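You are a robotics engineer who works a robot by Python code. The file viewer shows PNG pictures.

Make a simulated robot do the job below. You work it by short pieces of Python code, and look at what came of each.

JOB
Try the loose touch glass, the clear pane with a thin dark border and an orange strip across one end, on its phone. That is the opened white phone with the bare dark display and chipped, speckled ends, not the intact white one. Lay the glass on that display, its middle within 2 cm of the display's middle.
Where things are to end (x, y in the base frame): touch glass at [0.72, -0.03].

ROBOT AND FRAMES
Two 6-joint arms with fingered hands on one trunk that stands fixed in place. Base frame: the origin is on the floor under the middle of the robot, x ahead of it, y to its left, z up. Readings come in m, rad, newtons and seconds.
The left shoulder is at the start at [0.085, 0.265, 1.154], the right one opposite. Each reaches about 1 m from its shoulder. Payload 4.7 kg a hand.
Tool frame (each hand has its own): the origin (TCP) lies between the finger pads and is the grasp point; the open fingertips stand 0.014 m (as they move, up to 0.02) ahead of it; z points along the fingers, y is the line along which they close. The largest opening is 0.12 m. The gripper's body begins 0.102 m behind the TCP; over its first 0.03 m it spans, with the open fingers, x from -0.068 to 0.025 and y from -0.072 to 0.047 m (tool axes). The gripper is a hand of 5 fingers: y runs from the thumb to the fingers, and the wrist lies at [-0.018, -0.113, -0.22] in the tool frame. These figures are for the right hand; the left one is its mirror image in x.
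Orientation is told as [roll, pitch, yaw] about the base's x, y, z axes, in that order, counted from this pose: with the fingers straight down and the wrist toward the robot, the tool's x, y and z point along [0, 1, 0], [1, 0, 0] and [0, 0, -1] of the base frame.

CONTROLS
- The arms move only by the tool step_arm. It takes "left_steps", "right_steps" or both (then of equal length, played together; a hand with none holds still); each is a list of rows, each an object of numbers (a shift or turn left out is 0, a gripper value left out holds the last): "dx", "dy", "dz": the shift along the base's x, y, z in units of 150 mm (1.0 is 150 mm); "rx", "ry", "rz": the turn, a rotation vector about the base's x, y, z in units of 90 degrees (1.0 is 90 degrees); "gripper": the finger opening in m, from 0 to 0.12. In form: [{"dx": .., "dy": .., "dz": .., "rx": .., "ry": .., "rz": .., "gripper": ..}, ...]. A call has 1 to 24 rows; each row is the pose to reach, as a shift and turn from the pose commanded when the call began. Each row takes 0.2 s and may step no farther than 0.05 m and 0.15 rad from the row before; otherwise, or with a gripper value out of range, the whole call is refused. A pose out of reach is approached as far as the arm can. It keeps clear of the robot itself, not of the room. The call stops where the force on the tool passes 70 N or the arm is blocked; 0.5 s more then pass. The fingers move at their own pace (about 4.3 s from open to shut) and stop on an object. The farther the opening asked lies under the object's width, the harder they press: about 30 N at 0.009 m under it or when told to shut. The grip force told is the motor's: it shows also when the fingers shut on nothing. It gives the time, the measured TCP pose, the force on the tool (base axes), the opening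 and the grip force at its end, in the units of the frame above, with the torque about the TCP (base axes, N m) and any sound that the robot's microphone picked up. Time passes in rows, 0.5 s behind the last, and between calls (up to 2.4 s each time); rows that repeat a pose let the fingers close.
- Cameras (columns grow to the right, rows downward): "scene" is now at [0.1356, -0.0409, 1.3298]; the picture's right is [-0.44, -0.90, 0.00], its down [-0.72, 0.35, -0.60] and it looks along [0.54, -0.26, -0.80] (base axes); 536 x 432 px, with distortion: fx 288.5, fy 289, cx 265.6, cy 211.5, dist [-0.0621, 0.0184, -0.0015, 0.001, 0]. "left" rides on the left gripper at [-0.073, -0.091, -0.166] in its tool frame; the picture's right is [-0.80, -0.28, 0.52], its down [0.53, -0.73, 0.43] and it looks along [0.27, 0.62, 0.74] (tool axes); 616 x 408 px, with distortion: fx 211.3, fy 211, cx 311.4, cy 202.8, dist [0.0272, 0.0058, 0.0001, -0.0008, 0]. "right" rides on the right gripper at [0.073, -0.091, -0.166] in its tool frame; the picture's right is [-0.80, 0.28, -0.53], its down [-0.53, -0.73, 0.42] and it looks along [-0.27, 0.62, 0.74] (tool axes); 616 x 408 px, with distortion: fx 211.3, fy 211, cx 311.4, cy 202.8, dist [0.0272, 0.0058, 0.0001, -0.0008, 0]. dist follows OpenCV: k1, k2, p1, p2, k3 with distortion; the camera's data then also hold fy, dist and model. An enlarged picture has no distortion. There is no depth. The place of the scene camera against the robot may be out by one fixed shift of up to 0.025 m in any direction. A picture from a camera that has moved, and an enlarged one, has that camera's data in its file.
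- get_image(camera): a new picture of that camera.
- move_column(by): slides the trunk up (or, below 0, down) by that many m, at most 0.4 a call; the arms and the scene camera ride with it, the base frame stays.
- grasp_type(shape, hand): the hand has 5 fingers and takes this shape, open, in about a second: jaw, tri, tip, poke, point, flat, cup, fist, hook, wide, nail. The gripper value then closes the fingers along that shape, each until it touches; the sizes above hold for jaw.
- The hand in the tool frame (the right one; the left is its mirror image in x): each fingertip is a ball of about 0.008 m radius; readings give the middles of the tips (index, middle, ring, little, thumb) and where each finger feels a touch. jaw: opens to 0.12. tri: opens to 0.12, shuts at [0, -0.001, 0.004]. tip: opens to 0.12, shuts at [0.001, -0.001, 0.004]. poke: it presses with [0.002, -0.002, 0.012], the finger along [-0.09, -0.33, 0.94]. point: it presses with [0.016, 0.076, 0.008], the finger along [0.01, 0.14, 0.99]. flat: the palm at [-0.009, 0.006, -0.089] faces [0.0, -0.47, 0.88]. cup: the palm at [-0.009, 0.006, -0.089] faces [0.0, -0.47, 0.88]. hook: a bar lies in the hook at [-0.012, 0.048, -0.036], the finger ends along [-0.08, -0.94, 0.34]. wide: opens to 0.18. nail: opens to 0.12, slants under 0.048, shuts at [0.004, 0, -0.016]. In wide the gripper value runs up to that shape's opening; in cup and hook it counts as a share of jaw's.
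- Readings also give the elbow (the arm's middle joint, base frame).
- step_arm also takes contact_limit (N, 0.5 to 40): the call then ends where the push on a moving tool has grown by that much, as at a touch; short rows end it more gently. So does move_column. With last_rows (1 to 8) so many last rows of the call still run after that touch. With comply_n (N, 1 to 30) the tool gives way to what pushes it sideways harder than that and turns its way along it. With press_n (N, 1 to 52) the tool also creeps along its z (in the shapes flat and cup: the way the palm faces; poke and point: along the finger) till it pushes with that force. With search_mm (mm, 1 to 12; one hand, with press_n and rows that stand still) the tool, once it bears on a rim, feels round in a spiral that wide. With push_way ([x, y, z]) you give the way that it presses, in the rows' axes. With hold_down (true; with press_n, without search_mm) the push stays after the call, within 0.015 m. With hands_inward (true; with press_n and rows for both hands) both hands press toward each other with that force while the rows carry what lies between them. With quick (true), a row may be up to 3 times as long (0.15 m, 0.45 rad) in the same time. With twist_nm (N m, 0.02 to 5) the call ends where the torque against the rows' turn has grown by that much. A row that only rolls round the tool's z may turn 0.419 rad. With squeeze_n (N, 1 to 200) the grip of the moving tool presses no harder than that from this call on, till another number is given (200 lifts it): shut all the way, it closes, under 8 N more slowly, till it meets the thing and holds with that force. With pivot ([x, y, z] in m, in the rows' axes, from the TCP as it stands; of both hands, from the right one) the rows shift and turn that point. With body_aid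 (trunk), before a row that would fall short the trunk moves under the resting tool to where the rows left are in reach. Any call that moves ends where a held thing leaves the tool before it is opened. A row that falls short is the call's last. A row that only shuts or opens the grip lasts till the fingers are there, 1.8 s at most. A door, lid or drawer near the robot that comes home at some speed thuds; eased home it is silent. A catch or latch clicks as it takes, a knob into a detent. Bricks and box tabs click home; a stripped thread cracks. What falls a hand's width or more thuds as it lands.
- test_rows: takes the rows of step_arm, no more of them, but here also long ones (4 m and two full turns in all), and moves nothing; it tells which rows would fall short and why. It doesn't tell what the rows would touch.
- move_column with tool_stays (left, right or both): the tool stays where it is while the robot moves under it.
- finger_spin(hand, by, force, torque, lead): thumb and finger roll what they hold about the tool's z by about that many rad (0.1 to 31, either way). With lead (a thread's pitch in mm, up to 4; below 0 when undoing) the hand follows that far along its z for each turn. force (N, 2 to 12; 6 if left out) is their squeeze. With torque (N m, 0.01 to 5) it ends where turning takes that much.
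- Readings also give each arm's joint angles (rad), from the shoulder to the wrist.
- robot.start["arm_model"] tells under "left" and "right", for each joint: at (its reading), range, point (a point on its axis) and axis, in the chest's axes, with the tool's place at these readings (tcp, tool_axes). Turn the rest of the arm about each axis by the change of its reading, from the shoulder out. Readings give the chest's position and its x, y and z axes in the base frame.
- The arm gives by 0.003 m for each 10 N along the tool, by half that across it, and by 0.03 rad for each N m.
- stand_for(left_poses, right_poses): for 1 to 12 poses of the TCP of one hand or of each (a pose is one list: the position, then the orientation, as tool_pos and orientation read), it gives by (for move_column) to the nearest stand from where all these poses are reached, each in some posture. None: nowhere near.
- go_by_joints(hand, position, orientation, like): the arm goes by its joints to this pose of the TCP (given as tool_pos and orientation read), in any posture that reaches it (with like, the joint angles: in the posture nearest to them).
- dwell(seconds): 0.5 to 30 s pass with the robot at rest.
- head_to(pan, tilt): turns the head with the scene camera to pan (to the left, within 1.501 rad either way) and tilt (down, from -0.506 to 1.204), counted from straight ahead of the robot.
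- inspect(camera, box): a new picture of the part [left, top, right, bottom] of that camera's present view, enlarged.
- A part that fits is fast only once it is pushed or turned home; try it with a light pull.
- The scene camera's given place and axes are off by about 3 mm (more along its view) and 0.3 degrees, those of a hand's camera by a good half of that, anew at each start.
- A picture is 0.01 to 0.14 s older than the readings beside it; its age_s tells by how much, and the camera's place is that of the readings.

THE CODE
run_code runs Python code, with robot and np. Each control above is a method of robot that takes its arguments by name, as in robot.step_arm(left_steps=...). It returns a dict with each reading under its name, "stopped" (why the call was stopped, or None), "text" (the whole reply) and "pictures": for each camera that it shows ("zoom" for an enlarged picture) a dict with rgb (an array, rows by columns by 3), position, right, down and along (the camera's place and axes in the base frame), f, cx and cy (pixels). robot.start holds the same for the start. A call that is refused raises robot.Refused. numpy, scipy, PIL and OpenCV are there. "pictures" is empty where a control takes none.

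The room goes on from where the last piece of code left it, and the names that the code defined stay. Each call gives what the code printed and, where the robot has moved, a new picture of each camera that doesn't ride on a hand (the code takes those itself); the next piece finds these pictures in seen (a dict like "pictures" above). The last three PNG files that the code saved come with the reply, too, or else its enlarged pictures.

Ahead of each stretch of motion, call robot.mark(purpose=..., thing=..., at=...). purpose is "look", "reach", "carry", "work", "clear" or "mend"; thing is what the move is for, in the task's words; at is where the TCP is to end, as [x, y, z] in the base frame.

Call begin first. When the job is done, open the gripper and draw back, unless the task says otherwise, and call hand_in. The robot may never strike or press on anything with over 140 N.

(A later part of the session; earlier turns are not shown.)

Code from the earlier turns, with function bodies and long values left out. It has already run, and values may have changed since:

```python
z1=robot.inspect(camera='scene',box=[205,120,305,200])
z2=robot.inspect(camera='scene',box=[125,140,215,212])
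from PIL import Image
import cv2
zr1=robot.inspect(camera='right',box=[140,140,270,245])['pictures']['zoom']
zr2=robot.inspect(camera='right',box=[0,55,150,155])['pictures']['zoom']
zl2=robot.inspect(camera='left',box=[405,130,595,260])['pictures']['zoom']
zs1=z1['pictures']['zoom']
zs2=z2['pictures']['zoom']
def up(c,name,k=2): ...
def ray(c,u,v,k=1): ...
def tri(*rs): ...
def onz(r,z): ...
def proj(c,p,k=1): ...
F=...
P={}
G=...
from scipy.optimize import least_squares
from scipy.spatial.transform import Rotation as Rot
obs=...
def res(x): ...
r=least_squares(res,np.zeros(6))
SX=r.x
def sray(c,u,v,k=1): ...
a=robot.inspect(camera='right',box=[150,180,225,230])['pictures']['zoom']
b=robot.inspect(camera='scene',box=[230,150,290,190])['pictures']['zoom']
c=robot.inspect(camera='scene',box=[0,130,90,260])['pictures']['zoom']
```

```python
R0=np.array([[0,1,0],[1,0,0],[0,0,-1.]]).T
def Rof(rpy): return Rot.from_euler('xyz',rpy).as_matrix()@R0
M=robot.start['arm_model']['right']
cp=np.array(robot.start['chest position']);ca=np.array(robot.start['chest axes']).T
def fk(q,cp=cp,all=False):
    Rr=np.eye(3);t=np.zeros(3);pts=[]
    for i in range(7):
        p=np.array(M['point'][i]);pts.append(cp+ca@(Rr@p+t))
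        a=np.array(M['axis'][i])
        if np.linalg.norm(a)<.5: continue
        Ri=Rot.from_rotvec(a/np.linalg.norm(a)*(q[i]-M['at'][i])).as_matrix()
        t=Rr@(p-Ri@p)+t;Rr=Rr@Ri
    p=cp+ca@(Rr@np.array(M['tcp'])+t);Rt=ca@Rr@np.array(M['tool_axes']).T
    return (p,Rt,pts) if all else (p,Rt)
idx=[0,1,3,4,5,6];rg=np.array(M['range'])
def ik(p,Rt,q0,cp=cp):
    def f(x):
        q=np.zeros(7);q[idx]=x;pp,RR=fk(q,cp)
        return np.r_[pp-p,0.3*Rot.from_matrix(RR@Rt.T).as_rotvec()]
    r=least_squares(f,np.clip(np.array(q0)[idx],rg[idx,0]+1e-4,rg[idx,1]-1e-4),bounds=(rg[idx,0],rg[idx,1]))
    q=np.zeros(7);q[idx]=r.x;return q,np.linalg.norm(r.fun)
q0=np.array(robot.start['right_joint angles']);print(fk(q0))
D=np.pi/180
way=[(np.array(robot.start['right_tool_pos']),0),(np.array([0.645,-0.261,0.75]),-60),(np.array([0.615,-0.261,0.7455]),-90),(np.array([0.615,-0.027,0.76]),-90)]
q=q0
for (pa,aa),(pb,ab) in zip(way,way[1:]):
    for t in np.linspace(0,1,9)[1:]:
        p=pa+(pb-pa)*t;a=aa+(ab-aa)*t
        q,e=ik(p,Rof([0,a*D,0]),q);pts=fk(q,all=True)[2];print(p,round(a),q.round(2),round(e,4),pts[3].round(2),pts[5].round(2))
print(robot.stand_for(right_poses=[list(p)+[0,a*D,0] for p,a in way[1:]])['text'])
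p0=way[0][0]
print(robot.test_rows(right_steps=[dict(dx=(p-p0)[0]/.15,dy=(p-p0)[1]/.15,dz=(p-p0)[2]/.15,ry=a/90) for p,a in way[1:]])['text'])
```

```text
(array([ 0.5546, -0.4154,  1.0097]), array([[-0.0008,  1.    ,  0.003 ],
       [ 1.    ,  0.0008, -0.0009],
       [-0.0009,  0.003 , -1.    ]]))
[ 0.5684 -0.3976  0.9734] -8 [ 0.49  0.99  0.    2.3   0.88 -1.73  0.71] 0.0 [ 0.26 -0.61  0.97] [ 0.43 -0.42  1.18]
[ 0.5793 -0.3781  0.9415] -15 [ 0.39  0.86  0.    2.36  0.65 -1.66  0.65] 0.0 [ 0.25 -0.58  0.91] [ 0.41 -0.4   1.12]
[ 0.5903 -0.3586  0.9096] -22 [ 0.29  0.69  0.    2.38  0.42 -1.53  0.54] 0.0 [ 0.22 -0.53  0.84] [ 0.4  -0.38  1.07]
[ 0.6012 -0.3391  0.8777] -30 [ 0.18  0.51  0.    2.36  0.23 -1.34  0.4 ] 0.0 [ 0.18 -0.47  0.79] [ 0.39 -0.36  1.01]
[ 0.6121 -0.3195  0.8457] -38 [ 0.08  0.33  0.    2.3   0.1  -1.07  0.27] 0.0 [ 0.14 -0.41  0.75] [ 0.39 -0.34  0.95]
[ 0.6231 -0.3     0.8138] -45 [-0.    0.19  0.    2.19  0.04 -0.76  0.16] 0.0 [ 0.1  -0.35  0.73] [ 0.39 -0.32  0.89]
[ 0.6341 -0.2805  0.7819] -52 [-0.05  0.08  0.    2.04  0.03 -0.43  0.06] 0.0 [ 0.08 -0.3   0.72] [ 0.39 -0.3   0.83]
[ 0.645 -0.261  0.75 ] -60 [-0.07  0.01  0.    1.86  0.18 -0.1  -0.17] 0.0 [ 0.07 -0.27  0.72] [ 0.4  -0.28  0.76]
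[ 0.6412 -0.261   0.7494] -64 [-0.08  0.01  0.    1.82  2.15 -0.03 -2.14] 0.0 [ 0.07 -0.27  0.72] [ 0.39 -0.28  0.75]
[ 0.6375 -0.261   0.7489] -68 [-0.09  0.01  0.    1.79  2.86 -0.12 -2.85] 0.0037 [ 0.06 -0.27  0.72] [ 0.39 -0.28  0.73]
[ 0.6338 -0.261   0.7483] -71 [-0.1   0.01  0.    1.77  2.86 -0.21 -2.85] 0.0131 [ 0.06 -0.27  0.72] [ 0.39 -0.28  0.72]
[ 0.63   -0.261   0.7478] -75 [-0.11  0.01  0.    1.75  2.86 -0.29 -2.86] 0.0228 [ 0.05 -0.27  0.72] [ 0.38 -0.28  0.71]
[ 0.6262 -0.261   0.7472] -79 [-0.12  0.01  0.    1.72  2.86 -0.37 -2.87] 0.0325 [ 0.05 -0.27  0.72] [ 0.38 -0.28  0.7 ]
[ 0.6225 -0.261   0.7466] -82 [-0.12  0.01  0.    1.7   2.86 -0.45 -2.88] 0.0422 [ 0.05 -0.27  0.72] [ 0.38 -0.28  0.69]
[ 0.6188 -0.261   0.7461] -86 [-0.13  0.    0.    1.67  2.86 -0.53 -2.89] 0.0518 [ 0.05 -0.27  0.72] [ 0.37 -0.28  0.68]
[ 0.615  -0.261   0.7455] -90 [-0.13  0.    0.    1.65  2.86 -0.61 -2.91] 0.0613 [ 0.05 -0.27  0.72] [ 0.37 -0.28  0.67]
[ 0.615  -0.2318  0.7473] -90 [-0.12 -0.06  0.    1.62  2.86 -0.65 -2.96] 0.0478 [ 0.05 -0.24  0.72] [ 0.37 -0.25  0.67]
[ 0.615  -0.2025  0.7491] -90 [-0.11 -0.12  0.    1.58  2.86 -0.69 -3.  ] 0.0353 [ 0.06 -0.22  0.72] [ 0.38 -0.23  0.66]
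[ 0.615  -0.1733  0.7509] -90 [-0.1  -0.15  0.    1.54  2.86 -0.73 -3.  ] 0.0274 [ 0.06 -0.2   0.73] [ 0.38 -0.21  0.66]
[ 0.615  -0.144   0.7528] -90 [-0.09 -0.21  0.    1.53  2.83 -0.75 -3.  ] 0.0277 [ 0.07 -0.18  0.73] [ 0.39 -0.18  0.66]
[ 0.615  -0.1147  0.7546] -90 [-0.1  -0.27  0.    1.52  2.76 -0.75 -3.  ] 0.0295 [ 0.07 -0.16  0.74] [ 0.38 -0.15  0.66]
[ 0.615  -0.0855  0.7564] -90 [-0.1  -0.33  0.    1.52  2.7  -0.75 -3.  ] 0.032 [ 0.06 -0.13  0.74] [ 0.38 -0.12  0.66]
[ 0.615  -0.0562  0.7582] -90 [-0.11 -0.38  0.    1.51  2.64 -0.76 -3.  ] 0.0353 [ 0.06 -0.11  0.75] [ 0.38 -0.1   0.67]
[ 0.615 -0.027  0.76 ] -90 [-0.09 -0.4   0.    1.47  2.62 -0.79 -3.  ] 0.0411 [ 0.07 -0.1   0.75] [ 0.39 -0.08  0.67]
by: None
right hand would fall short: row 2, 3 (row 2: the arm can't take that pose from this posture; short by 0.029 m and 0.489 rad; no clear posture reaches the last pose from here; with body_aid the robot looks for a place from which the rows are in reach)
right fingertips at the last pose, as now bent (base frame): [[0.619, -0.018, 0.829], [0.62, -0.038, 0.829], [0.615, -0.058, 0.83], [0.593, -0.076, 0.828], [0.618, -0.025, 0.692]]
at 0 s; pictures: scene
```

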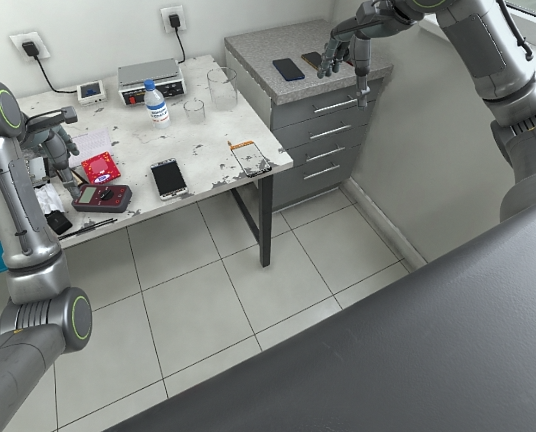

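```python
for yaw in (0,15,25,35,45):
    poses=[[0.645,-0.261,0.75,0,-60*D,yaw*D],[0.62,-0.263,0.7455,0,-90*D,yaw*D],[0.62,-0.029,0.753,0,-90*D,yaw*D],[0.62,-0.029,0.79,0,-90*D,yaw*D],[0.62,-0.029,0.74,0,-65*D,yaw*D]]
    print(yaw,robot.stand_for(right_poses=poses)['text'])
for dz in (0,-0.1,-0.2):
  for yaw in (25,35):
    print('dz',dz,'yaw',yaw)
    way=[(p0+[0,0,dz*0],0,0),(np.array([0.645,-0.261,0.75]),-60,yaw),(np.array([0.62,-0.261,0.7455]),-90,yaw),(np.array([0.62,-0.027,0.76]),-90,yaw)]
    q=q0;c_=cp+[0,0,dz]
    for (pa,aa,ya),(pb,ab,yb) in zip(way,way[1:]):
        for i,t in enumerate(np.linspace(0,1,13)[1:]):
            p=pa+(pb-pa)*t;a=aa+(ab-aa)*t;y=ya+(yb-ya)*t
            q,e=ik(p,Rof([0,a*D,y*D]),q,c_);pts=fk(q,c_,all=True)[2]
            if i%4==3: print(p,round(a),q.round(2),round(e,4),pts[3].round(2),pts[5].round(2))
```

```text
0 by: None
15 by: None
25 by: -0.6
35 by: -0.5
45 by: -0.1
dz 0 yaw 25
[ 0.5866 -0.3651  0.9202] -20 [ 0.29  0.85  0.    2.34  0.66 -1.41  0.52] 0.0 [ 0.21 -0.58  0.89] [ 0.41 -0.41  1.09]
[ 0.6158 -0.313   0.8351] -40 [ 0.05  0.52  0.    2.18  0.54 -0.79  0.07] 0.0 [ 0.12 -0.48  0.78] [ 0.4  -0.4   0.93]
[ 0.645 -0.261  0.75 ] -60 [-0.    0.29  0.    1.75  1.78 -0.39 -1.44] 0.0 [ 0.1  -0.39  0.74] [ 0.43 -0.38  0.76]
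[ 0.6367 -0.261   0.7485] -70 [-0.02  0.26  0.    1.63  2.4  -0.49 -2.07] 0.0 [ 0.09 -0.38  0.74] [ 0.42 -0.38  0.72]
[ 0.6283 -0.261   0.747 ] -80 [-0.01  0.23  0.    1.49  2.72 -0.71 -2.4 ] 0.0 [ 0.1  -0.36  0.73] [ 0.42 -0.38  0.67]
[ 0.62   -0.261   0.7455] -90 [ 0.03  0.2   0.    1.34  2.86 -0.95 -2.55] 0.0057 [ 0.11 -0.35  0.73] [ 0.43 -0.37  0.64]
[ 0.62   -0.183   0.7503] -90 [ 0.02  0.05  0.    1.38  2.75 -0.91 -2.58] 0.0 [ 0.11 -0.29  0.72] [ 0.43 -0.29  0.64]
[ 0.62   -0.105   0.7552] -90 [ 0.02 -0.1   0.    1.39  2.62 -0.89 -2.61] 0.0 [ 0.11 -0.22  0.72] [ 0.43 -0.21  0.64]
[ 0.62  -0.027  0.76 ] -90 [ 0.03 -0.25  0.    1.36  2.51 -0.9  -2.66] 0.0 [ 0.11 -0.16  0.74] [ 0.43 -0.14  0.65]
dz 0 yaw 35
[ 0.5866 -0.3651  0.9202] -20 [ 0.28  0.89  0.    2.32  0.72 -1.34  0.48] 0.0 [ 0.21 -0.59  0.9 ] [ 0.41 -0.42  1.09]
[ 0.6158 -0.313   0.8351] -40 [ 0.05  0.59  0.    2.12  0.76 -0.73 -0.07] 0.0 [ 0.13 -0.5   0.8 ] [ 0.41 -0.42  0.93]
[ 0.645 -0.261  0.75 ] -60 [ 0.05  0.37  0.    1.65  1.98 -0.56 -1.54] 0.0 [ 0.12 -0.42  0.75] [ 0.45 -0.42  0.76]
[ 0.6367 -0.261   0.7485] -70 [ 0.04  0.33  0.    1.54  2.39 -0.67 -1.96] 0.0 [ 0.12 -0.41  0.75] [ 0.45 -0.42  0.72]
[ 0.6283 -0.261   0.747 ] -80 [ 0.05  0.29  0.    1.4   2.65 -0.86 -2.23] 0.0 [ 0.13 -0.39  0.74] [ 0.44 -0.41  0.67]
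[ 0.62   -0.261   0.7455] -90 [ 0.09  0.26  0.    1.24  2.81 -1.09 -2.39] 0.0 [ 0.14 -0.37  0.74] [ 0.45 -0.4   0.63]
[ 0.62   -0.183   0.7503] -90 [ 0.07  0.12  0.    1.31  2.68 -1.01 -2.4 ] 0.0 [ 0.14 -0.32  0.73] [ 0.45 -0.32  0.64]
[ 0.62   -0.105   0.7552] -90 [ 0.07 -0.03  0.    1.34  2.55 -0.97 -2.42] 0.0 [ 0.13 -0.26  0.73] [ 0.45 -0.25  0.64]
[ 0.62  -0.027  0.76 ] -90 [ 0.08 -0.17  0.    1.33  2.44 -0.96 -2.47] 0.0 [ 0.13 -0.19  0.73] [ 0.45 -0.17  0.65]
dz -0.1 yaw 25
[ 0.5866 -0.3651  0.9202] -20 [ 0.5   1.04  0.    2.36  0.86 -1.52  0.68] 0.0 [ 0.26 -0.62  0.89] [ 0.41 -0.41  1.09]
[ 0.6158 -0.313   0.8351] -40 [ 0.19  0.69  0.    2.32  0.53 -0.99  0.34] 0.0 [ 0.18 -0.54  0.73] [ 0.4  -0.4   0.93]
[ 0.645 -0.261  0.75 ] -60 [ 0.04  0.37  0.    1.99  1.14 -0.39 -0.65] 0.0 [ 0.12 -0.42  0.65] [ 0.43 -0.38  0.76]
[ 0.6367 -0.261   0.7485] -70 [-0.    0.33  0.    1.91  1.91 -0.31 -1.46] 0.0 [ 0.1  -0.41  0.65] [ 0.42 -0.38  0.72]
[ 0.6283 -0.261   0.747 ] -80 [-0.02  0.28  0.    1.8   2.56 -0.45 -2.15] 0.0 [ 0.1  -0.39  0.64] [ 0.42 -0.38  0.67]
[ 0.62   -0.261   0.7455] -90 [-0.01  0.24  0.    1.67  2.84 -0.67 -2.44] 0.0 [ 0.1  -0.37  0.63] [ 0.43 -0.37  0.63]
[ 0.62   -0.183   0.7503] -90 [-0.01  0.06  0.    1.72  2.61 -0.64 -2.38] 0.0 [ 0.1  -0.29  0.62] [ 0.43 -0.29  0.64]
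[ 0.62   -0.105   0.7552] -90 [-0.01 -0.13  0.    1.73  2.38 -0.65 -2.33] 0.0 [ 0.1  -0.21  0.63] [ 0.43 -0.21  0.64]
[ 0.62  -0.027  0.76 ] -90 [-0.01 -0.32  0.    1.69  2.21 -0.69 -2.35] 0.0 [ 0.1  -0.13  0.64] [ 0.43 -0.14  0.65]
dz -0.1 yaw 35
[ 0.5866 -0.3651  0.9202] -20 [ 0.48  1.07  0.    2.34  0.92 -1.44  0.64] 0.0 [ 0.25 -0.63  0.89] [ 0.41 -0.42  1.09]
[ 0.6158 -0.313   0.8351] -40 [ 0.18  0.77  0.    2.26  0.72 -0.88  0.24] 0.0 [ 0.18 -0.56  0.75] [ 0.41 -0.42  0.93]
[ 0.645 -0.261  0.75 ] -60 [ 0.08  0.47  0.    1.89  1.61 -0.48 -1.  ] 0.0 [ 0.14 -0.46  0.67] [ 0.45 -0.42  0.76]
[ 0.6367 -0.261   0.7485] -70 [ 0.05  0.42  0.    1.81  2.14 -0.48 -1.57] 0.0 [ 0.12 -0.44  0.66] [ 0.45 -0.42  0.72]
[ 0.6283 -0.261   0.747 ] -80 [ 0.03  0.36  0.    1.71  2.55 -0.61 -2.  ] 0.0 [ 0.12 -0.42  0.65] [ 0.44 -0.41  0.67]
[ 0.62   -0.261   0.7455] -90 [ 0.04  0.31  0.    1.59  2.78 -0.8  -2.25] 0.0 [ 0.12 -0.4   0.64] [ 0.45 -0.4   0.63]
[ 0.62   -0.183   0.7503] -90 [ 0.04  0.14  0.    1.66  2.57 -0.74 -2.2 ] 0.0 [ 0.12 -0.33  0.63] [ 0.45 -0.32  0.64]
[ 0.62   -0.105   0.7552] -90 [ 0.05 -0.04  0.    1.68  2.36 -0.73 -2.15] 0.0 [ 0.12 -0.25  0.62] [ 0.45 -0.25  0.64]
[ 0.62  -0.027  0.76 ] -90 [ 0.05 -0.22  0.    1.66  2.18 -0.76 -2.16] 0.0 [ 0.12 -0.17  0.63] [ 0.45 -0.17  0.65]
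dz -0.2 yaw 25
[ 0.5866 -0.3651  0.9202] -20 [ 0.74  1.15  0.    2.3   1.06 -1.62  0.75] 0.0 [ 0.3  -0.63  0.87] [ 0.41 -0.41  1.09]
[ 0.6158 -0.313   0.8351] -40 [ 0.39  0.89  0.    2.39  0.63 -1.16  0.57] 0.0 [ 0.24 -0.59  0.72] [ 0.4  -0.4   0.93]
[ 0.645 -0.261  0.75 ] -60 [ 0.15  0.5   0.    2.18  0.72 -0.53 -0.06] 0.0 [ 0.17 -0.47  0.58] [ 0.43 -0.38  0.76]
[ 0.6367 -0.261   0.7485] -70 [ 0.08  0.44  0.    2.12  1.02 -0.3  -0.43] 0.0 [ 0.14 -0.45  0.57] [ 0.42 -0.38  0.72]
[ 0.6283 -0.261   0.747 ] -80 [ 0.04  0.37  0.    2.04  2.07 -0.21 -1.54] 0.0 [ 0.12 -0.42  0.55] [ 0.42 -0.38  0.67]
[ 0.62   -0.261   0.7455] -90 [ 0.02  0.31  0.    1.93  2.77 -0.39 -2.28] 0.0 [ 0.11 -0.4   0.54] [ 0.43 -0.37  0.63]
[ 0.62   -0.183   0.7503] -90 [ 0.04  0.09  0.    1.98  2.31 -0.38 -2.01] 0.0 [ 0.12 -0.3   0.53] [ 0.43 -0.29  0.64]
[ 0.62   -0.105   0.7552] -90 [ 0.04 -0.15  0.    1.98  1.96 -0.46 -1.87] 0.0 [ 0.12 -0.2   0.53] [ 0.43 -0.21  0.64]
[ 0.62  -0.027  0.76 ] -90 [ 0.03 -0.39  0.    1.94  1.78 -0.57 -1.91] 0.0 [ 0.11 -0.11  0.56] [ 0.43 -0.14  0.65]
dz -0.2 yaw 35
[ 0.5866 -0.3651  0.9202] -20 [ 0.71  1.19  0.    2.28  1.11 -1.54  0.7 ] 0.0 [ 0.29 -0.64  0.88] [ 0.41 -0.42  1.09]
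[ 0.6158 -0.313   0.8351] -40 [ 0.36  0.97  0.    2.33  0.79 -0.99  0.48] 0.0 [ 0.23 -0.61  0.74] [ 0.41 -0.42  0.93]
[ 0.645 -0.261  0.75 ] -60 [ 0.17  0.6   0.    2.07  1.22 -0.49 -0.42] 0.0 [ 0.18 -0.5   0.61] [ 0.45 -0.42  0.76]
[ 0.6367 -0.261   0.7485] -70 [ 0.11  0.54  0.    2.02  1.69 -0.35 -0.95] 0.0 [ 0.15 -0.48  0.59] [ 0.45 -0.42  0.72]
[ 0.6283 -0.261   0.747 ] -80 [ 0.08  0.47  0.    1.94  2.34 -0.38 -1.66] 0.0 [ 0.14 -0.46  0.57] [ 0.44 -0.41  0.67]
[ 0.62   -0.261   0.7455] -90 [ 0.06  0.39  0.    1.85  2.74 -0.53 -2.1 ] 0.0 [ 0.13 -0.43  0.56] [ 0.45 -0.4   0.63]
[ 0.62   -0.183   0.7503] -90 [ 0.08  0.19  0.    1.92  2.38 -0.5  -1.9 ] 0.0 [ 0.14 -0.35  0.53] [ 0.45 -0.32  0.64]
[ 0.62   -0.105   0.7552] -90 [ 0.09 -0.03  0.    1.94  2.04 -0.54 -1.76] 0.0 [ 0.14 -0.25  0.53] [ 0.45 -0.25  0.64]
[ 0.62  -0.027  0.76 ] -90 [ 0.1  -0.26  0.    1.91  1.82 -0.62 -1.74] 0.0 [ 0.14 -0.16  0.54] [ 0.45 -0.17  0.65]
at 0 s; pictures: scene
```

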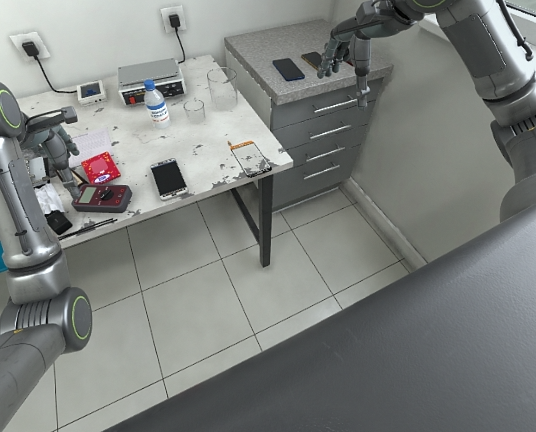

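```python
def rows_for(poses,pc,Rc):
    out=[]
    for ps in poses:
        p,Rt=ps[0],ps[1]
        d=(np.array(p)-pc)/.15;rv=Rot.from_matrix(Rt@Rc.T).as_rotvec()/(np.pi/2)
        r=dict(dx=float(d[0]),dy=float(d[1]),dz=float(d[2]),rx=float(rv[0]),ry=float(rv[1]),rz=float(rv[2]))
        if len(ps)>2 and ps[2] is not None: r['gripper']=float(ps[2])
        out.append(r)
    return out
for yaw in (42,45,48,50,53,56,60):
  for yo in (0,-0.015):
    poses=[[0.645,-0.261,0.75,0,-60*D,yaw*D],[0.62,-0.263+yo,0.7455,0,-90*D,yaw*D],[0.62,-0.263+yo,0.785,0,-90*D,yaw*D],[0.62,-0.15+yo,0.785,0,-90*D,yaw*D],[0.622,-0.031+yo,0.785,0,-90*D,yaw*D],[0.622,-0.031+yo,0.753,0,-90*D,yaw*D],[0.58,-0.031+yo,0.753,0,-90*D,yaw*D]]
    t=robot.test_rows(right_steps=rows_for([(p[:3],Rof(p[3:])) for p in poses],p0,R0))['text']
    print(yaw,yo,robot.stand_for(right_poses=poses)['text'],t.split('\n')[0])
print('push')
for pit in (0,-20,-30,-45,-60):
  for yaw in (0,15,30,50):
    poses=[[0.58,-0.027,0.75,0,pit*D,yaw*D],[0.63,-0.027,0.75,0,pit*D,yaw*D]]
    print(pit,yaw,robot.stand_for(right_poses=poses)['text'])
```

```text
42 0 by: -0.5 every row is in reach
42 -0.015 by: -0.1 every row is in reach
45 0 by: -0.1 every row is in reach
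45 -0.015 by: -0.1 every row is in reach
48 0 by: -0.1 every row is in reach
48 -0.015 by: -0.1 every row is in reach
50 0 by: -0.1 every row is in reach
50 -0.015 by: -0.1 every row is in reach
53 0 by: -0.1 every row is in reach
53 -0.015 by: -0.2 every row is in reach
56 0 by: -0.2 every row is in reach
56 -0.015 by: -0.2 every row is in reach
60 0 by: -0.2 every row is in reach
60 -0.015 by: -0.2 every row is in reach
push
0 0 by: None
0 15 by: None
0 30 by: None
0 50 by: None
-20 0 by: None
-20 15 by: None
-20 30 by: None
-20 50 by: -0.2
-30 0 by: None
-30 15 by: None
-30 30 by: -0.3
-30 50 by: -0.1
-45 0 by: None
-45 15 by: None
-45 30 by: -0.4
-45 50 by: 0.0
-60 0 by: None
-60 15 by: -0.6
-60 30 by: -0.5
-60 50 by: 0.0
at 0 s; pictures: scene
```

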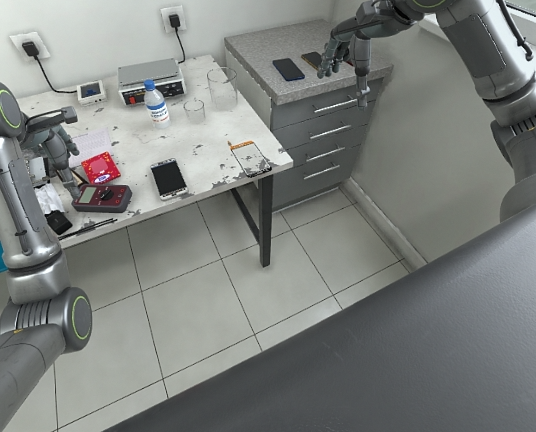

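```python
for yaw in (30,34,38,42,45):
    poses=[[0.645,-0.261,0.75,0,-60*D,yaw*D],[0.62,-0.263,0.7455,0,-90*D,yaw*D],[0.62,-0.263,0.775,0,-90*D,yaw*D],[0.622,-0.029,0.775,0,-90*D,yaw*D],[0.622,-0.029,0.753,0,-90*D,yaw*D],[0.575,-0.029,0.753,0,-90*D,yaw*D],[0.575,-0.04,0.74,0,-65*D,yaw*D],[0.625,-0.04,0.74,0,-65*D,yaw*D]]
    t=robot.test_rows(right_steps=rows_for([(p[:3],Rof(p[3:])) for p in poses],p0,R0))['text']
    print(yaw,t.split('\n')[0])
    q=np.array([0.05,0.37,0,1.65,1.98,-.56,-1.54])
    if yaw>=42:
      for p in poses:
        q,e=ik(np.array(p[:3]),Rof(p[3:]),q);print('   ',q.round(2),round(e,4),fk(q,all=True)[2][3].round(3))
a=robot.inspect(camera='scene',box=[300,0,400,115])['pictures']['zoom'];up(a,'a.png')
b=robot.inspect(camera='right',box=[250,140,430,360])['pictures']['zoom'];up(b,'b.png')
```

```text
30 right hand would fall short: row 4, 5, 6, 7, 8 (row 4: the arm would meet the robot's body; short by 0.03 m and 0.0 rad; the last pose is in reach with the trunk moved by 0.15 m; with body_aid the robot looks for a place from which the rows are in reach)
34 right hand would fall short: row 4, 5, 6, 7, 8 (row 4: the arm would meet the robot's body; short by 0.013 m and 0.0 rad; the last pose is in reach with the trunk moved by 0.05 m; with body_aid the robot looks for a place from which the rows are in reach)
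38 right hand would fall short: row 6, 7 (row 6: the arm would meet the robot's body; short by 0.028 m and 0.0 rad; another posture of the arm reaches the last pose; with body_aid the robot looks for a place from which the rows are in reach)
42 every row is in reach
    [ 0.1   0.41  0.    1.57  2.06 -0.7  -1.58] 0.0 [ 0.145 -0.436  0.762]
    [ 0.14  0.29  0.    1.15  2.77 -1.19 -2.29] 0.0 [ 0.164 -0.389  0.749]
    [ 0.11  0.31  0.    1.27  2.77 -1.11 -2.24] 0.0 [ 0.154 -0.396  0.749]
    [ 0.12 -0.12  0.    1.34  2.38 -0.99 -2.31] 0.0 [ 0.151 -0.214  0.732]
    [ 0.13 -0.11  0.    1.25  2.43 -1.04 -2.37] 0.0 [ 0.157 -0.217  0.732]
    [ 0.01 -0.15  0.    1.38  2.35 -1.05 -2.32] 0.0 [ 0.108 -0.204  0.727]
    [-0.07 -0.14  0.    1.75  1.61 -0.77 -1.62] 0.0 [ 0.075 -0.209  0.725]
    [ 0.05 -0.1   0.    1.63  1.66 -0.72 -1.64] 0.0 [ 0.125 -0.225  0.726]
45 every row is in reach
    [ 0.12  0.42  0.    1.53  2.09 -0.76 -1.59] 0.0 [ 0.155 -0.441  0.767]
    [ 0.16  0.31  0.    1.11  2.75 -1.24 -2.25] 0.0 [ 0.175 -0.393  0.752]
    [ 0.14  0.32  0.    1.24  2.75 -1.15 -2.2 ] 0.0 [ 0.163 -0.4    0.752]
    [ 0.14 -0.1   0.    1.32  2.38 -1.02 -2.26] 0.0 [ 0.16  -0.222  0.732]
    [ 0.15 -0.09  0.    1.23  2.41 -1.07 -2.33] 0.0 [ 0.166 -0.224  0.733]
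    [ 0.03 -0.13  0.    1.37  2.35 -1.08 -2.27] 0.0 [ 0.116 -0.213  0.727]
    [-0.04 -0.11  0.    1.73  1.64 -0.81 -1.61] 0.0 [ 0.085 -0.221  0.724]
    [ 0.08 -0.07  0.    1.61  1.69 -0.76 -1.63] 0.0 [ 0.135 -0.236  0.727]
at 0 s; pictures: scene, a.png, b.png
```

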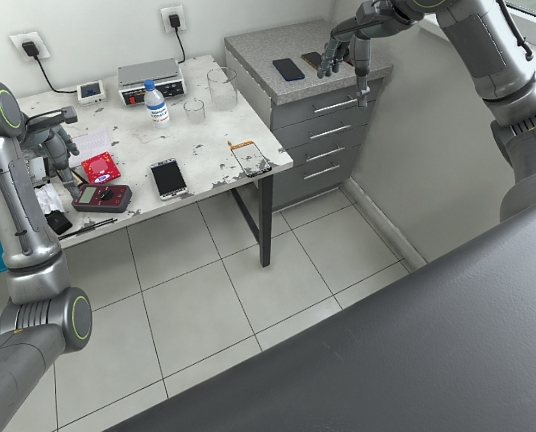

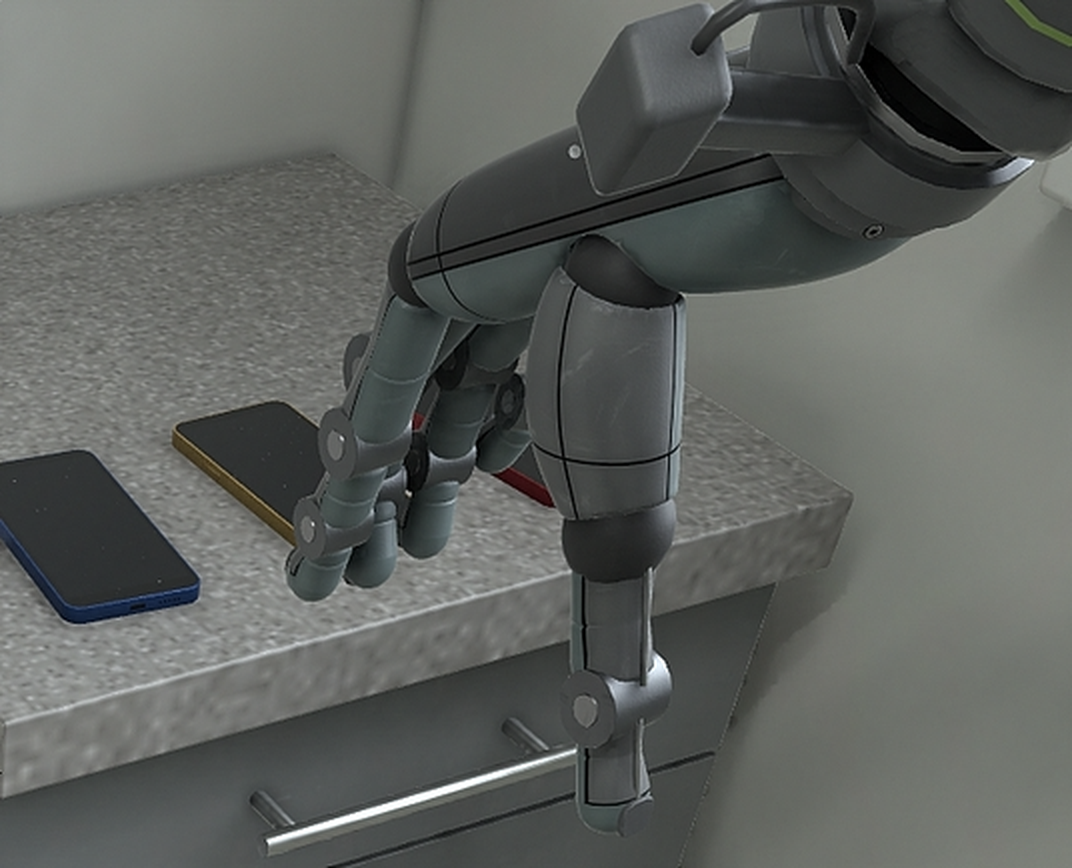

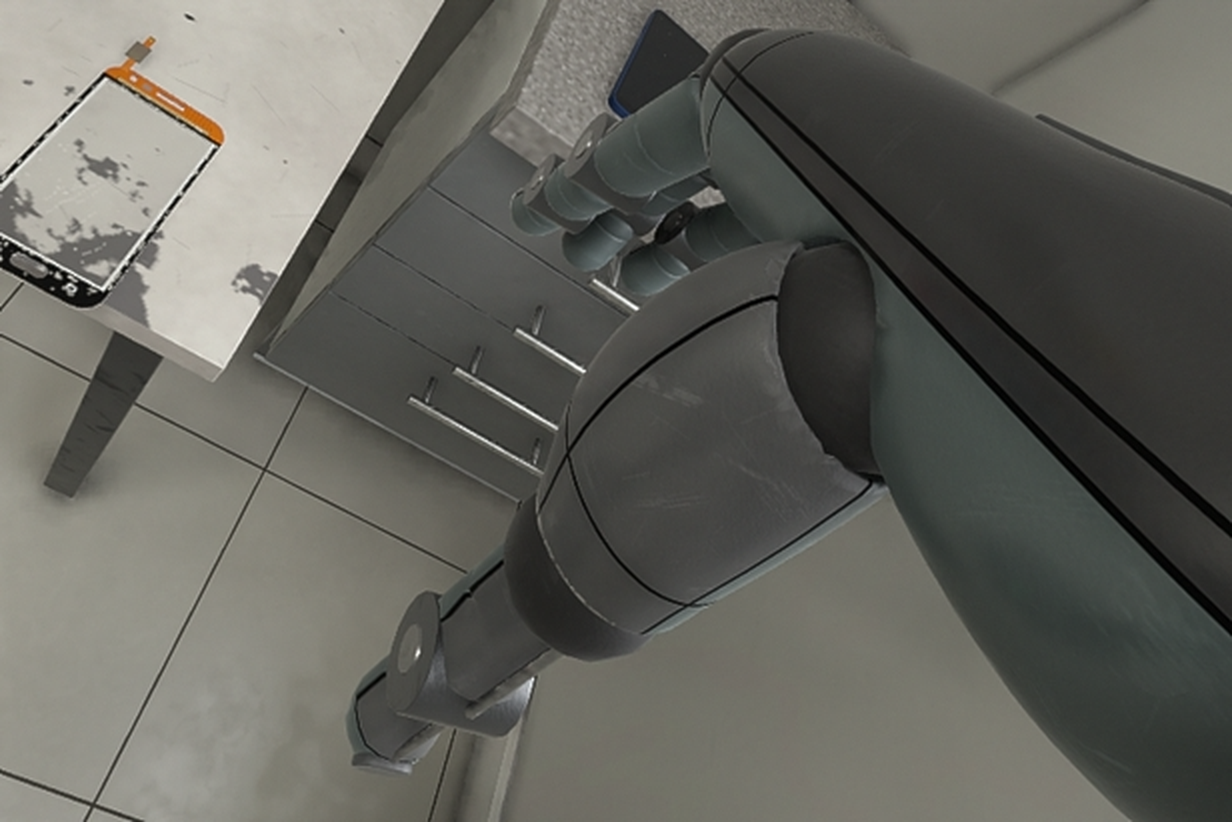

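```python
from scipy.spatial.transform import Slerp
YAW=45*D
def pose_of(r): return np.array(r['right_tool_pos']),Rof(r['right_orientation'])
def tips(r):
    p,Rt=pose_of(r); return p+np.array(r['right_fingertips'])@Rt.T
def show(r):
    print('stopped:',r['stopped'])
    print('\n'.join(l for l in r['text'].split('\n') if not l.startswith(('left_','chest axes','head','trunk'))))
    print('tips base',tips(r))
def bez(pts,t):
    pts=[np.array(p,float) for p in pts]
    while len(pts)>1: pts=[a+(b-a)*t for a,b in zip(pts,pts[1:])]
    return pts[0]
def ease(t): return t*t*(3-2*t)
Rd=Rof([0,-45*D,YAW])
tipmid=np.array([-0.003,0.058,0.007])
hov=np.array([0.678,-0.2638,0.746+0.008+0.014])-Rd@tipmid
print(hov, hov+Rd@np.array([0,-0.059,0.005]))
n=14;path=[]
for i in range(1,n+1):
    t=ease(i/n)
    path.append((bez([p0,hov+[-0.03,-0.02,0.07],hov],t),Rof([0,-45*D*t,YAW*t]),0.10))
rows=rows_for(path,p0,R0)
t=robot.test_rows(right_steps=rows)['text'];print(t)
if t.startswith('every'):
    robot.mark(purpose='reach',thing='touch glass',at=[float(x) for x in hov-[0,0,0.014]])
    r=robot.step_arm(right_steps=rows);show(r)
    pc,Rc=hov.copy(),Rd.copy()
    Rr=robot.get_image(camera='right')['pictures']['right'];up(Rr,'a.png')
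    b=robot.inspect(camera='scene',box=[205,120,315,210])['pictures']['zoom'];up(b,'b.png')
```

```text
[ 0.6434 -0.2942  0.7319] [ 0.6164 -0.3212  0.6867]
every row is in reach
right fingertips at the last pose, as now bent (base frame): [[0.674, -0.252, 0.779], [0.689, -0.265, 0.778], [0.701, -0.281, 0.782], [0.701, -0.306, 0.796], [0.61, -0.326, 0.682]]
stopped: None
t: 4.0
right_tool_pos: [0.643, -0.2926, 0.7326]
right_orientation: [-0.004, -0.784, 0.787]
right_wrist_force: [0.6, -0.2, -1.2]
right_ft_torque: [0.02, -0.02, 0.0]
right_width: 0.0989
right_gripper_force: 0.1
right_shape: jaw
right_fingertips: [[0.0074, 0.0588, 0.0044], [-0.0129, 0.058, 0.0053], [-0.0327, 0.059, 0.0], [-0.0501, 0.0566, -0.0175], [-0.0007, -0.0592, 0.0041]]
right_joint angles: [0.129, 0.518, 0.0, 1.623, 1.712, -0.777, -1.183]
right_elbow: [0.1581, -0.4766, 0.7867]
right joints allow a turn about the tool's z of: [2.793, -2.269]
chest position: [0.0051, -0.0022, 1.1488]
tips base [[ 0.6694 -0.2557  0.771 ]
 [ 0.6838 -0.27    0.7698]
 [ 0.6956 -0.2862  0.7744]
 [ 0.6979 -0.3084  0.7851]
 [ 0.616  -0.3207  0.6879]]
at 4 s; pictures: scene, a.png, b.png
```

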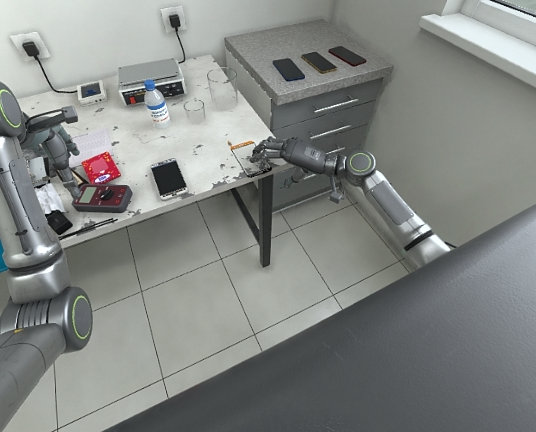

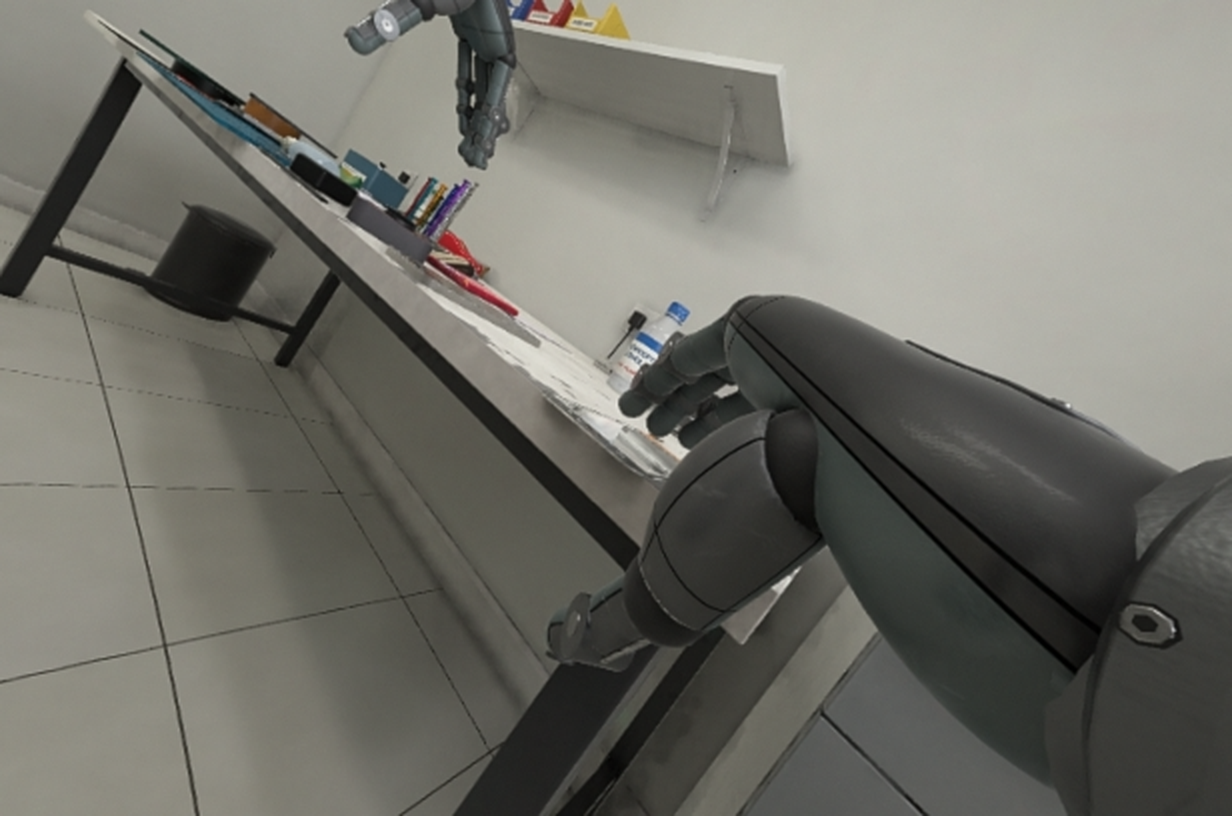

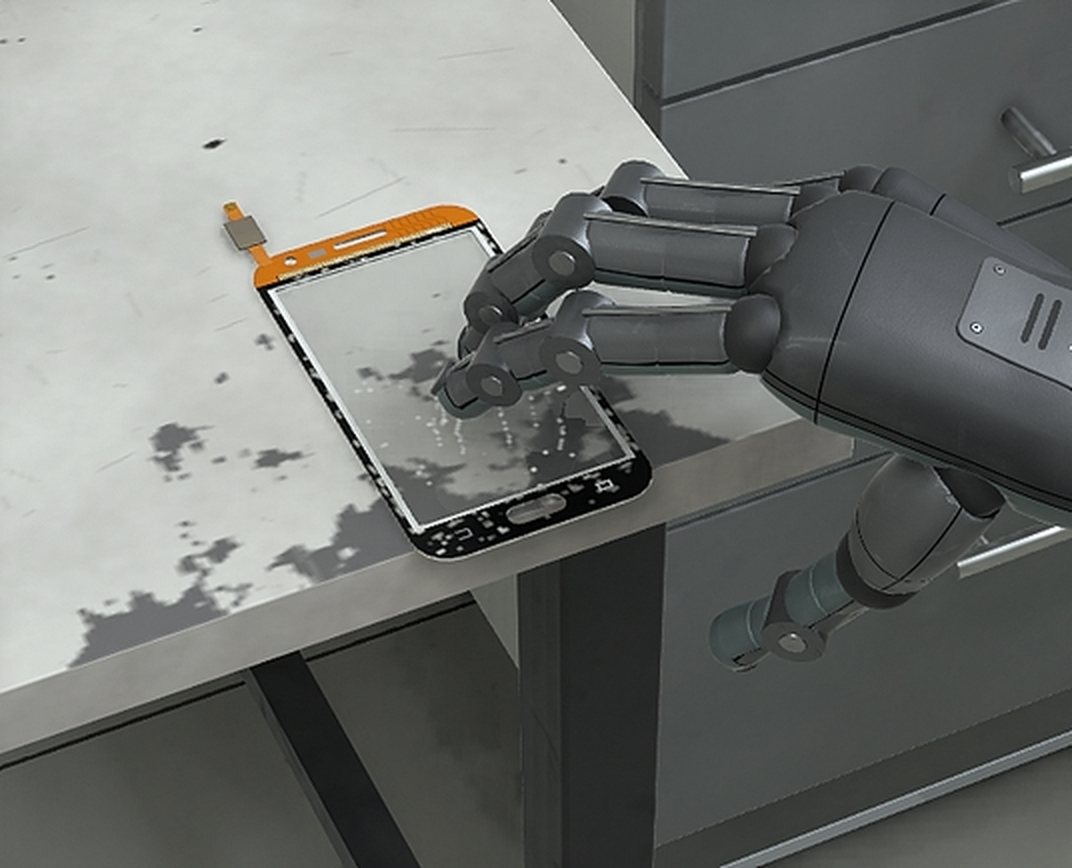

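```python
Rd2=Rot.from_rotvec(np.array([.7071,.7071,0])*-2.5*D).as_matrix()@Rd
tm=pc+Rc@tipmid
path=[]
for dz,f in ((-0.005,.4),(-0.010,.8),(-0.013,1),(-0.015,1),(-0.0165,1),(-0.018,1),(-0.0195,1),(-0.021,1)):
    Rt=Rot.from_rotvec(np.array([.7071,.7071,0])*-2.5*D*f).as_matrix()@Rd
    path.append((tm+[0.003*f,-0.001*f,dz]-Rt@tipmid,Rt))
r=robot.step_arm(right_steps=rows_for(path,pc,Rc),contact_limit=2.5);show(r)
b=robot.inspect(camera='scene',box=[205,120,315,210])['pictures']['zoom'];up(b,'b.png')
a=robot.inspect(camera='right',box=[260,170,380,250])['pictures']['zoom'];up(a,'a.png')
```

```text
stopped: stopped in row 6 (right hand): the force on the tool changed by as much as was asked; the commanded pose now lies on the row's line, as far along as the tool got
t: 5.8
right_tool_pos: [0.6465, -0.2956, 0.7189]
right_orientation: [-0.057, -0.788, 0.825]
right_wrist_force: [0.6, 0.4, 1.4]
right_ft_torque: [0.03, -0.02, 0.01]
right_width: 0.0998
right_gripper_force: 0.0
right_shape: jaw
right_fingertips: [[0.0066, 0.059, 0.0041], [-0.0127, 0.0592, 0.0053], [-0.0327, 0.059, 0.0], [-0.0501, 0.0566, -0.0175], [-0.0007, -0.0592, 0.0041]]
right_touch: [[0.0067, 0.0532, 0.009], [-0.0128, 0.0539, 0.0095], -, -, -]
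right_joint angles: [0.131, 0.503, 0.0, 1.583, 1.738, -0.777, -1.278]
right_elbow: [0.1576, -0.4705, 0.783]
right joints allow a turn about the tool's z of: [2.967, -2.269]
chest position: [0.004, -0.0015, 1.148]
stopped in row 6 (right hand): the force on the tool changed by as much as was asked; the commanded pose now lies on the row's line, as far along as the tool got
tips base [[ 0.6722 -0.2584  0.7576]
 [ 0.6866 -0.2714  0.7576]
 [ 0.6978 -0.2882  0.762 ]
 [ 0.6998 -0.3101  0.7734]
 [ 0.6208 -0.3248  0.6741]]
at 6 s; pictures: scene, b.png, a.png
```

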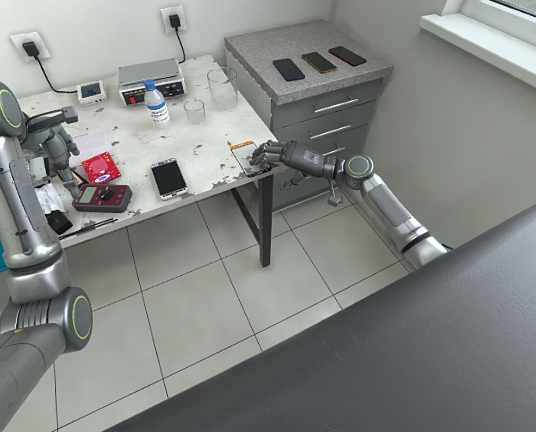

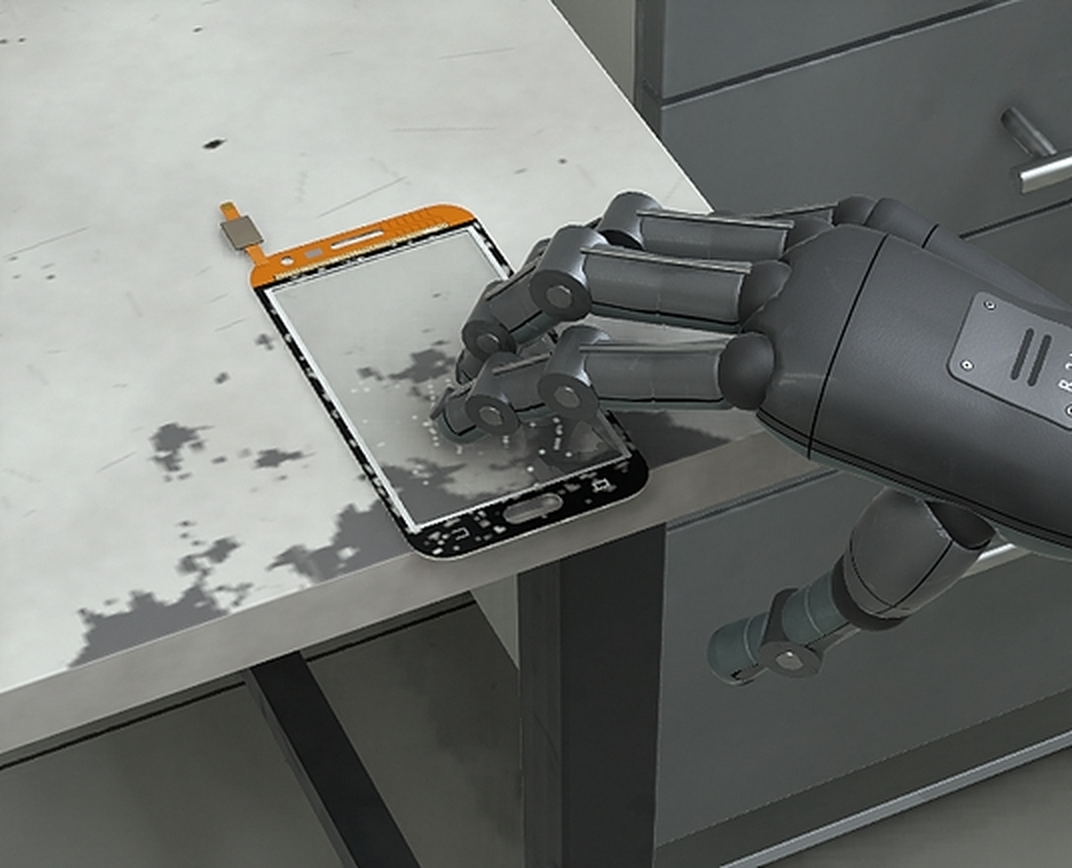

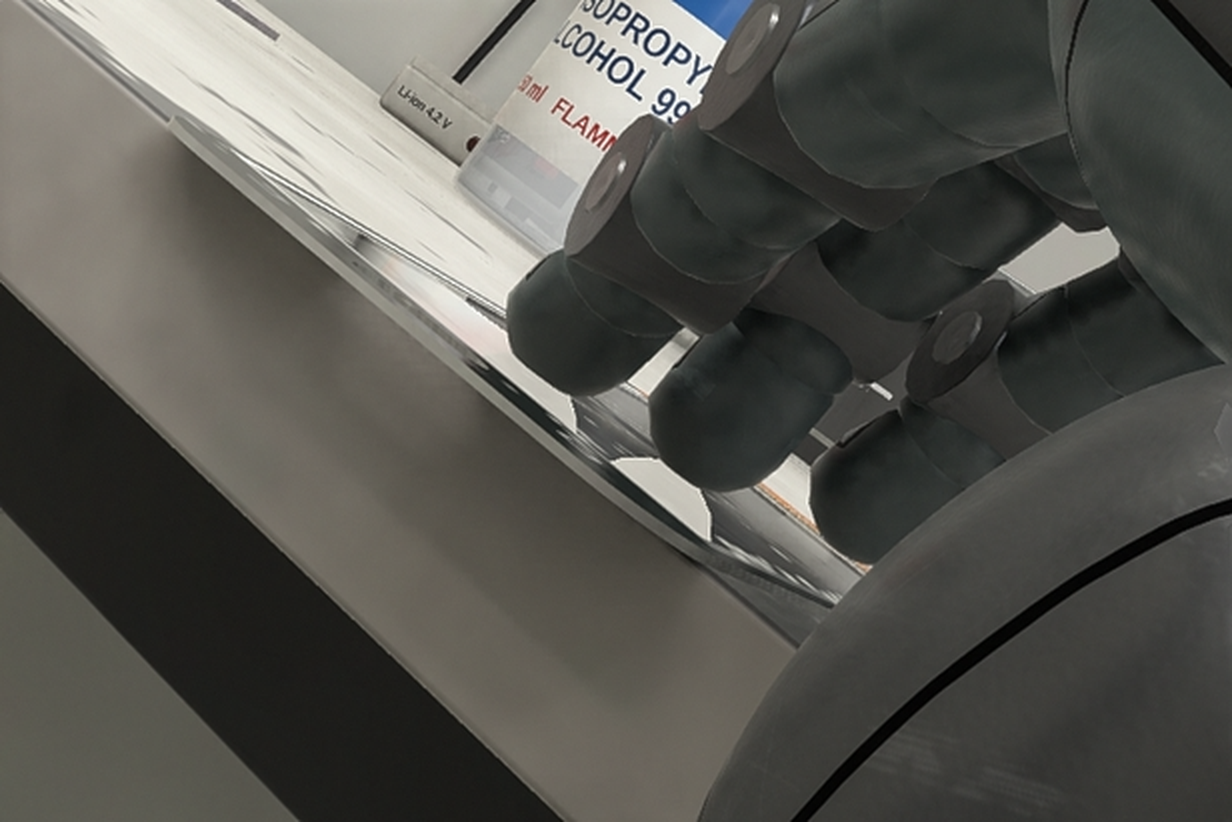

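```python
zr_touch=a; zs_touch=b; r_touch=r
pc,Rc=pose_of(r)
robot.mark(purpose='work',thing='touch glass',at=[float(x) for x in pc+[-0.026,0,0]])
n=8
rows=[dict(dx=-0.026*ease(i/n)/.15) for i in range(1,n+1)]
r=robot.step_arm(right_steps=rows,press_n=3,push_way=[0,0,-1]);show(r)
b=robot.inspect(camera='scene',box=[205,120,315,210])['pictures']['zoom'];up(b,'b.png')
a=robot.inspect(camera='right',box=[240,160,380,260])['pictures']['zoom'];up(a,'a.png')
Rr=robot.get_image(camera='right')['pictures']['right'];up(Rr,'c.png')
```

```text
stopped: None
t: 8.1
right_tool_pos: [0.6213, -0.2947, 0.7194]
right_orientation: [-0.058, -0.789, 0.823]
right_wrist_force: [0.9, 0.7, 3.6]
right_ft_torque: [0.08, -0.08, -0.03]
right_width: 0.1003
right_gripper_force: 0.1
right_shape: jaw
right_fingertips: [[0.0069, 0.058, 0.0046], [-0.0131, 0.0575, 0.0047], [-0.0327, 0.059, 0.0], [-0.0502, 0.0587, -0.0171], [-0.0007, -0.0592, 0.0041]]
right_touch: [[0.0074, 0.0543, 0.0095], [-0.0125, 0.0531, 0.0104], -, -, -]
right_joint angles: [0.072, 0.511, 0.0, 1.655, 1.737, -0.761, -1.26]
right_elbow: [0.1306, -0.473, 0.7801]
right joints allow a turn about the tool's z of: [2.793, -2.443]
chest position: [0.0038, -0.0016, 1.148]
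tips base [[ 0.6466 -0.2576  0.757 ]
 [ 0.6605 -0.272   0.7574]
 [ 0.6726 -0.2874  0.7626]
 [ 0.6758 -0.3082  0.7751]
 [ 0.5956 -0.3238  0.6745]]
at 8 s; pictures: scene, b.png, a.png, c.png
```

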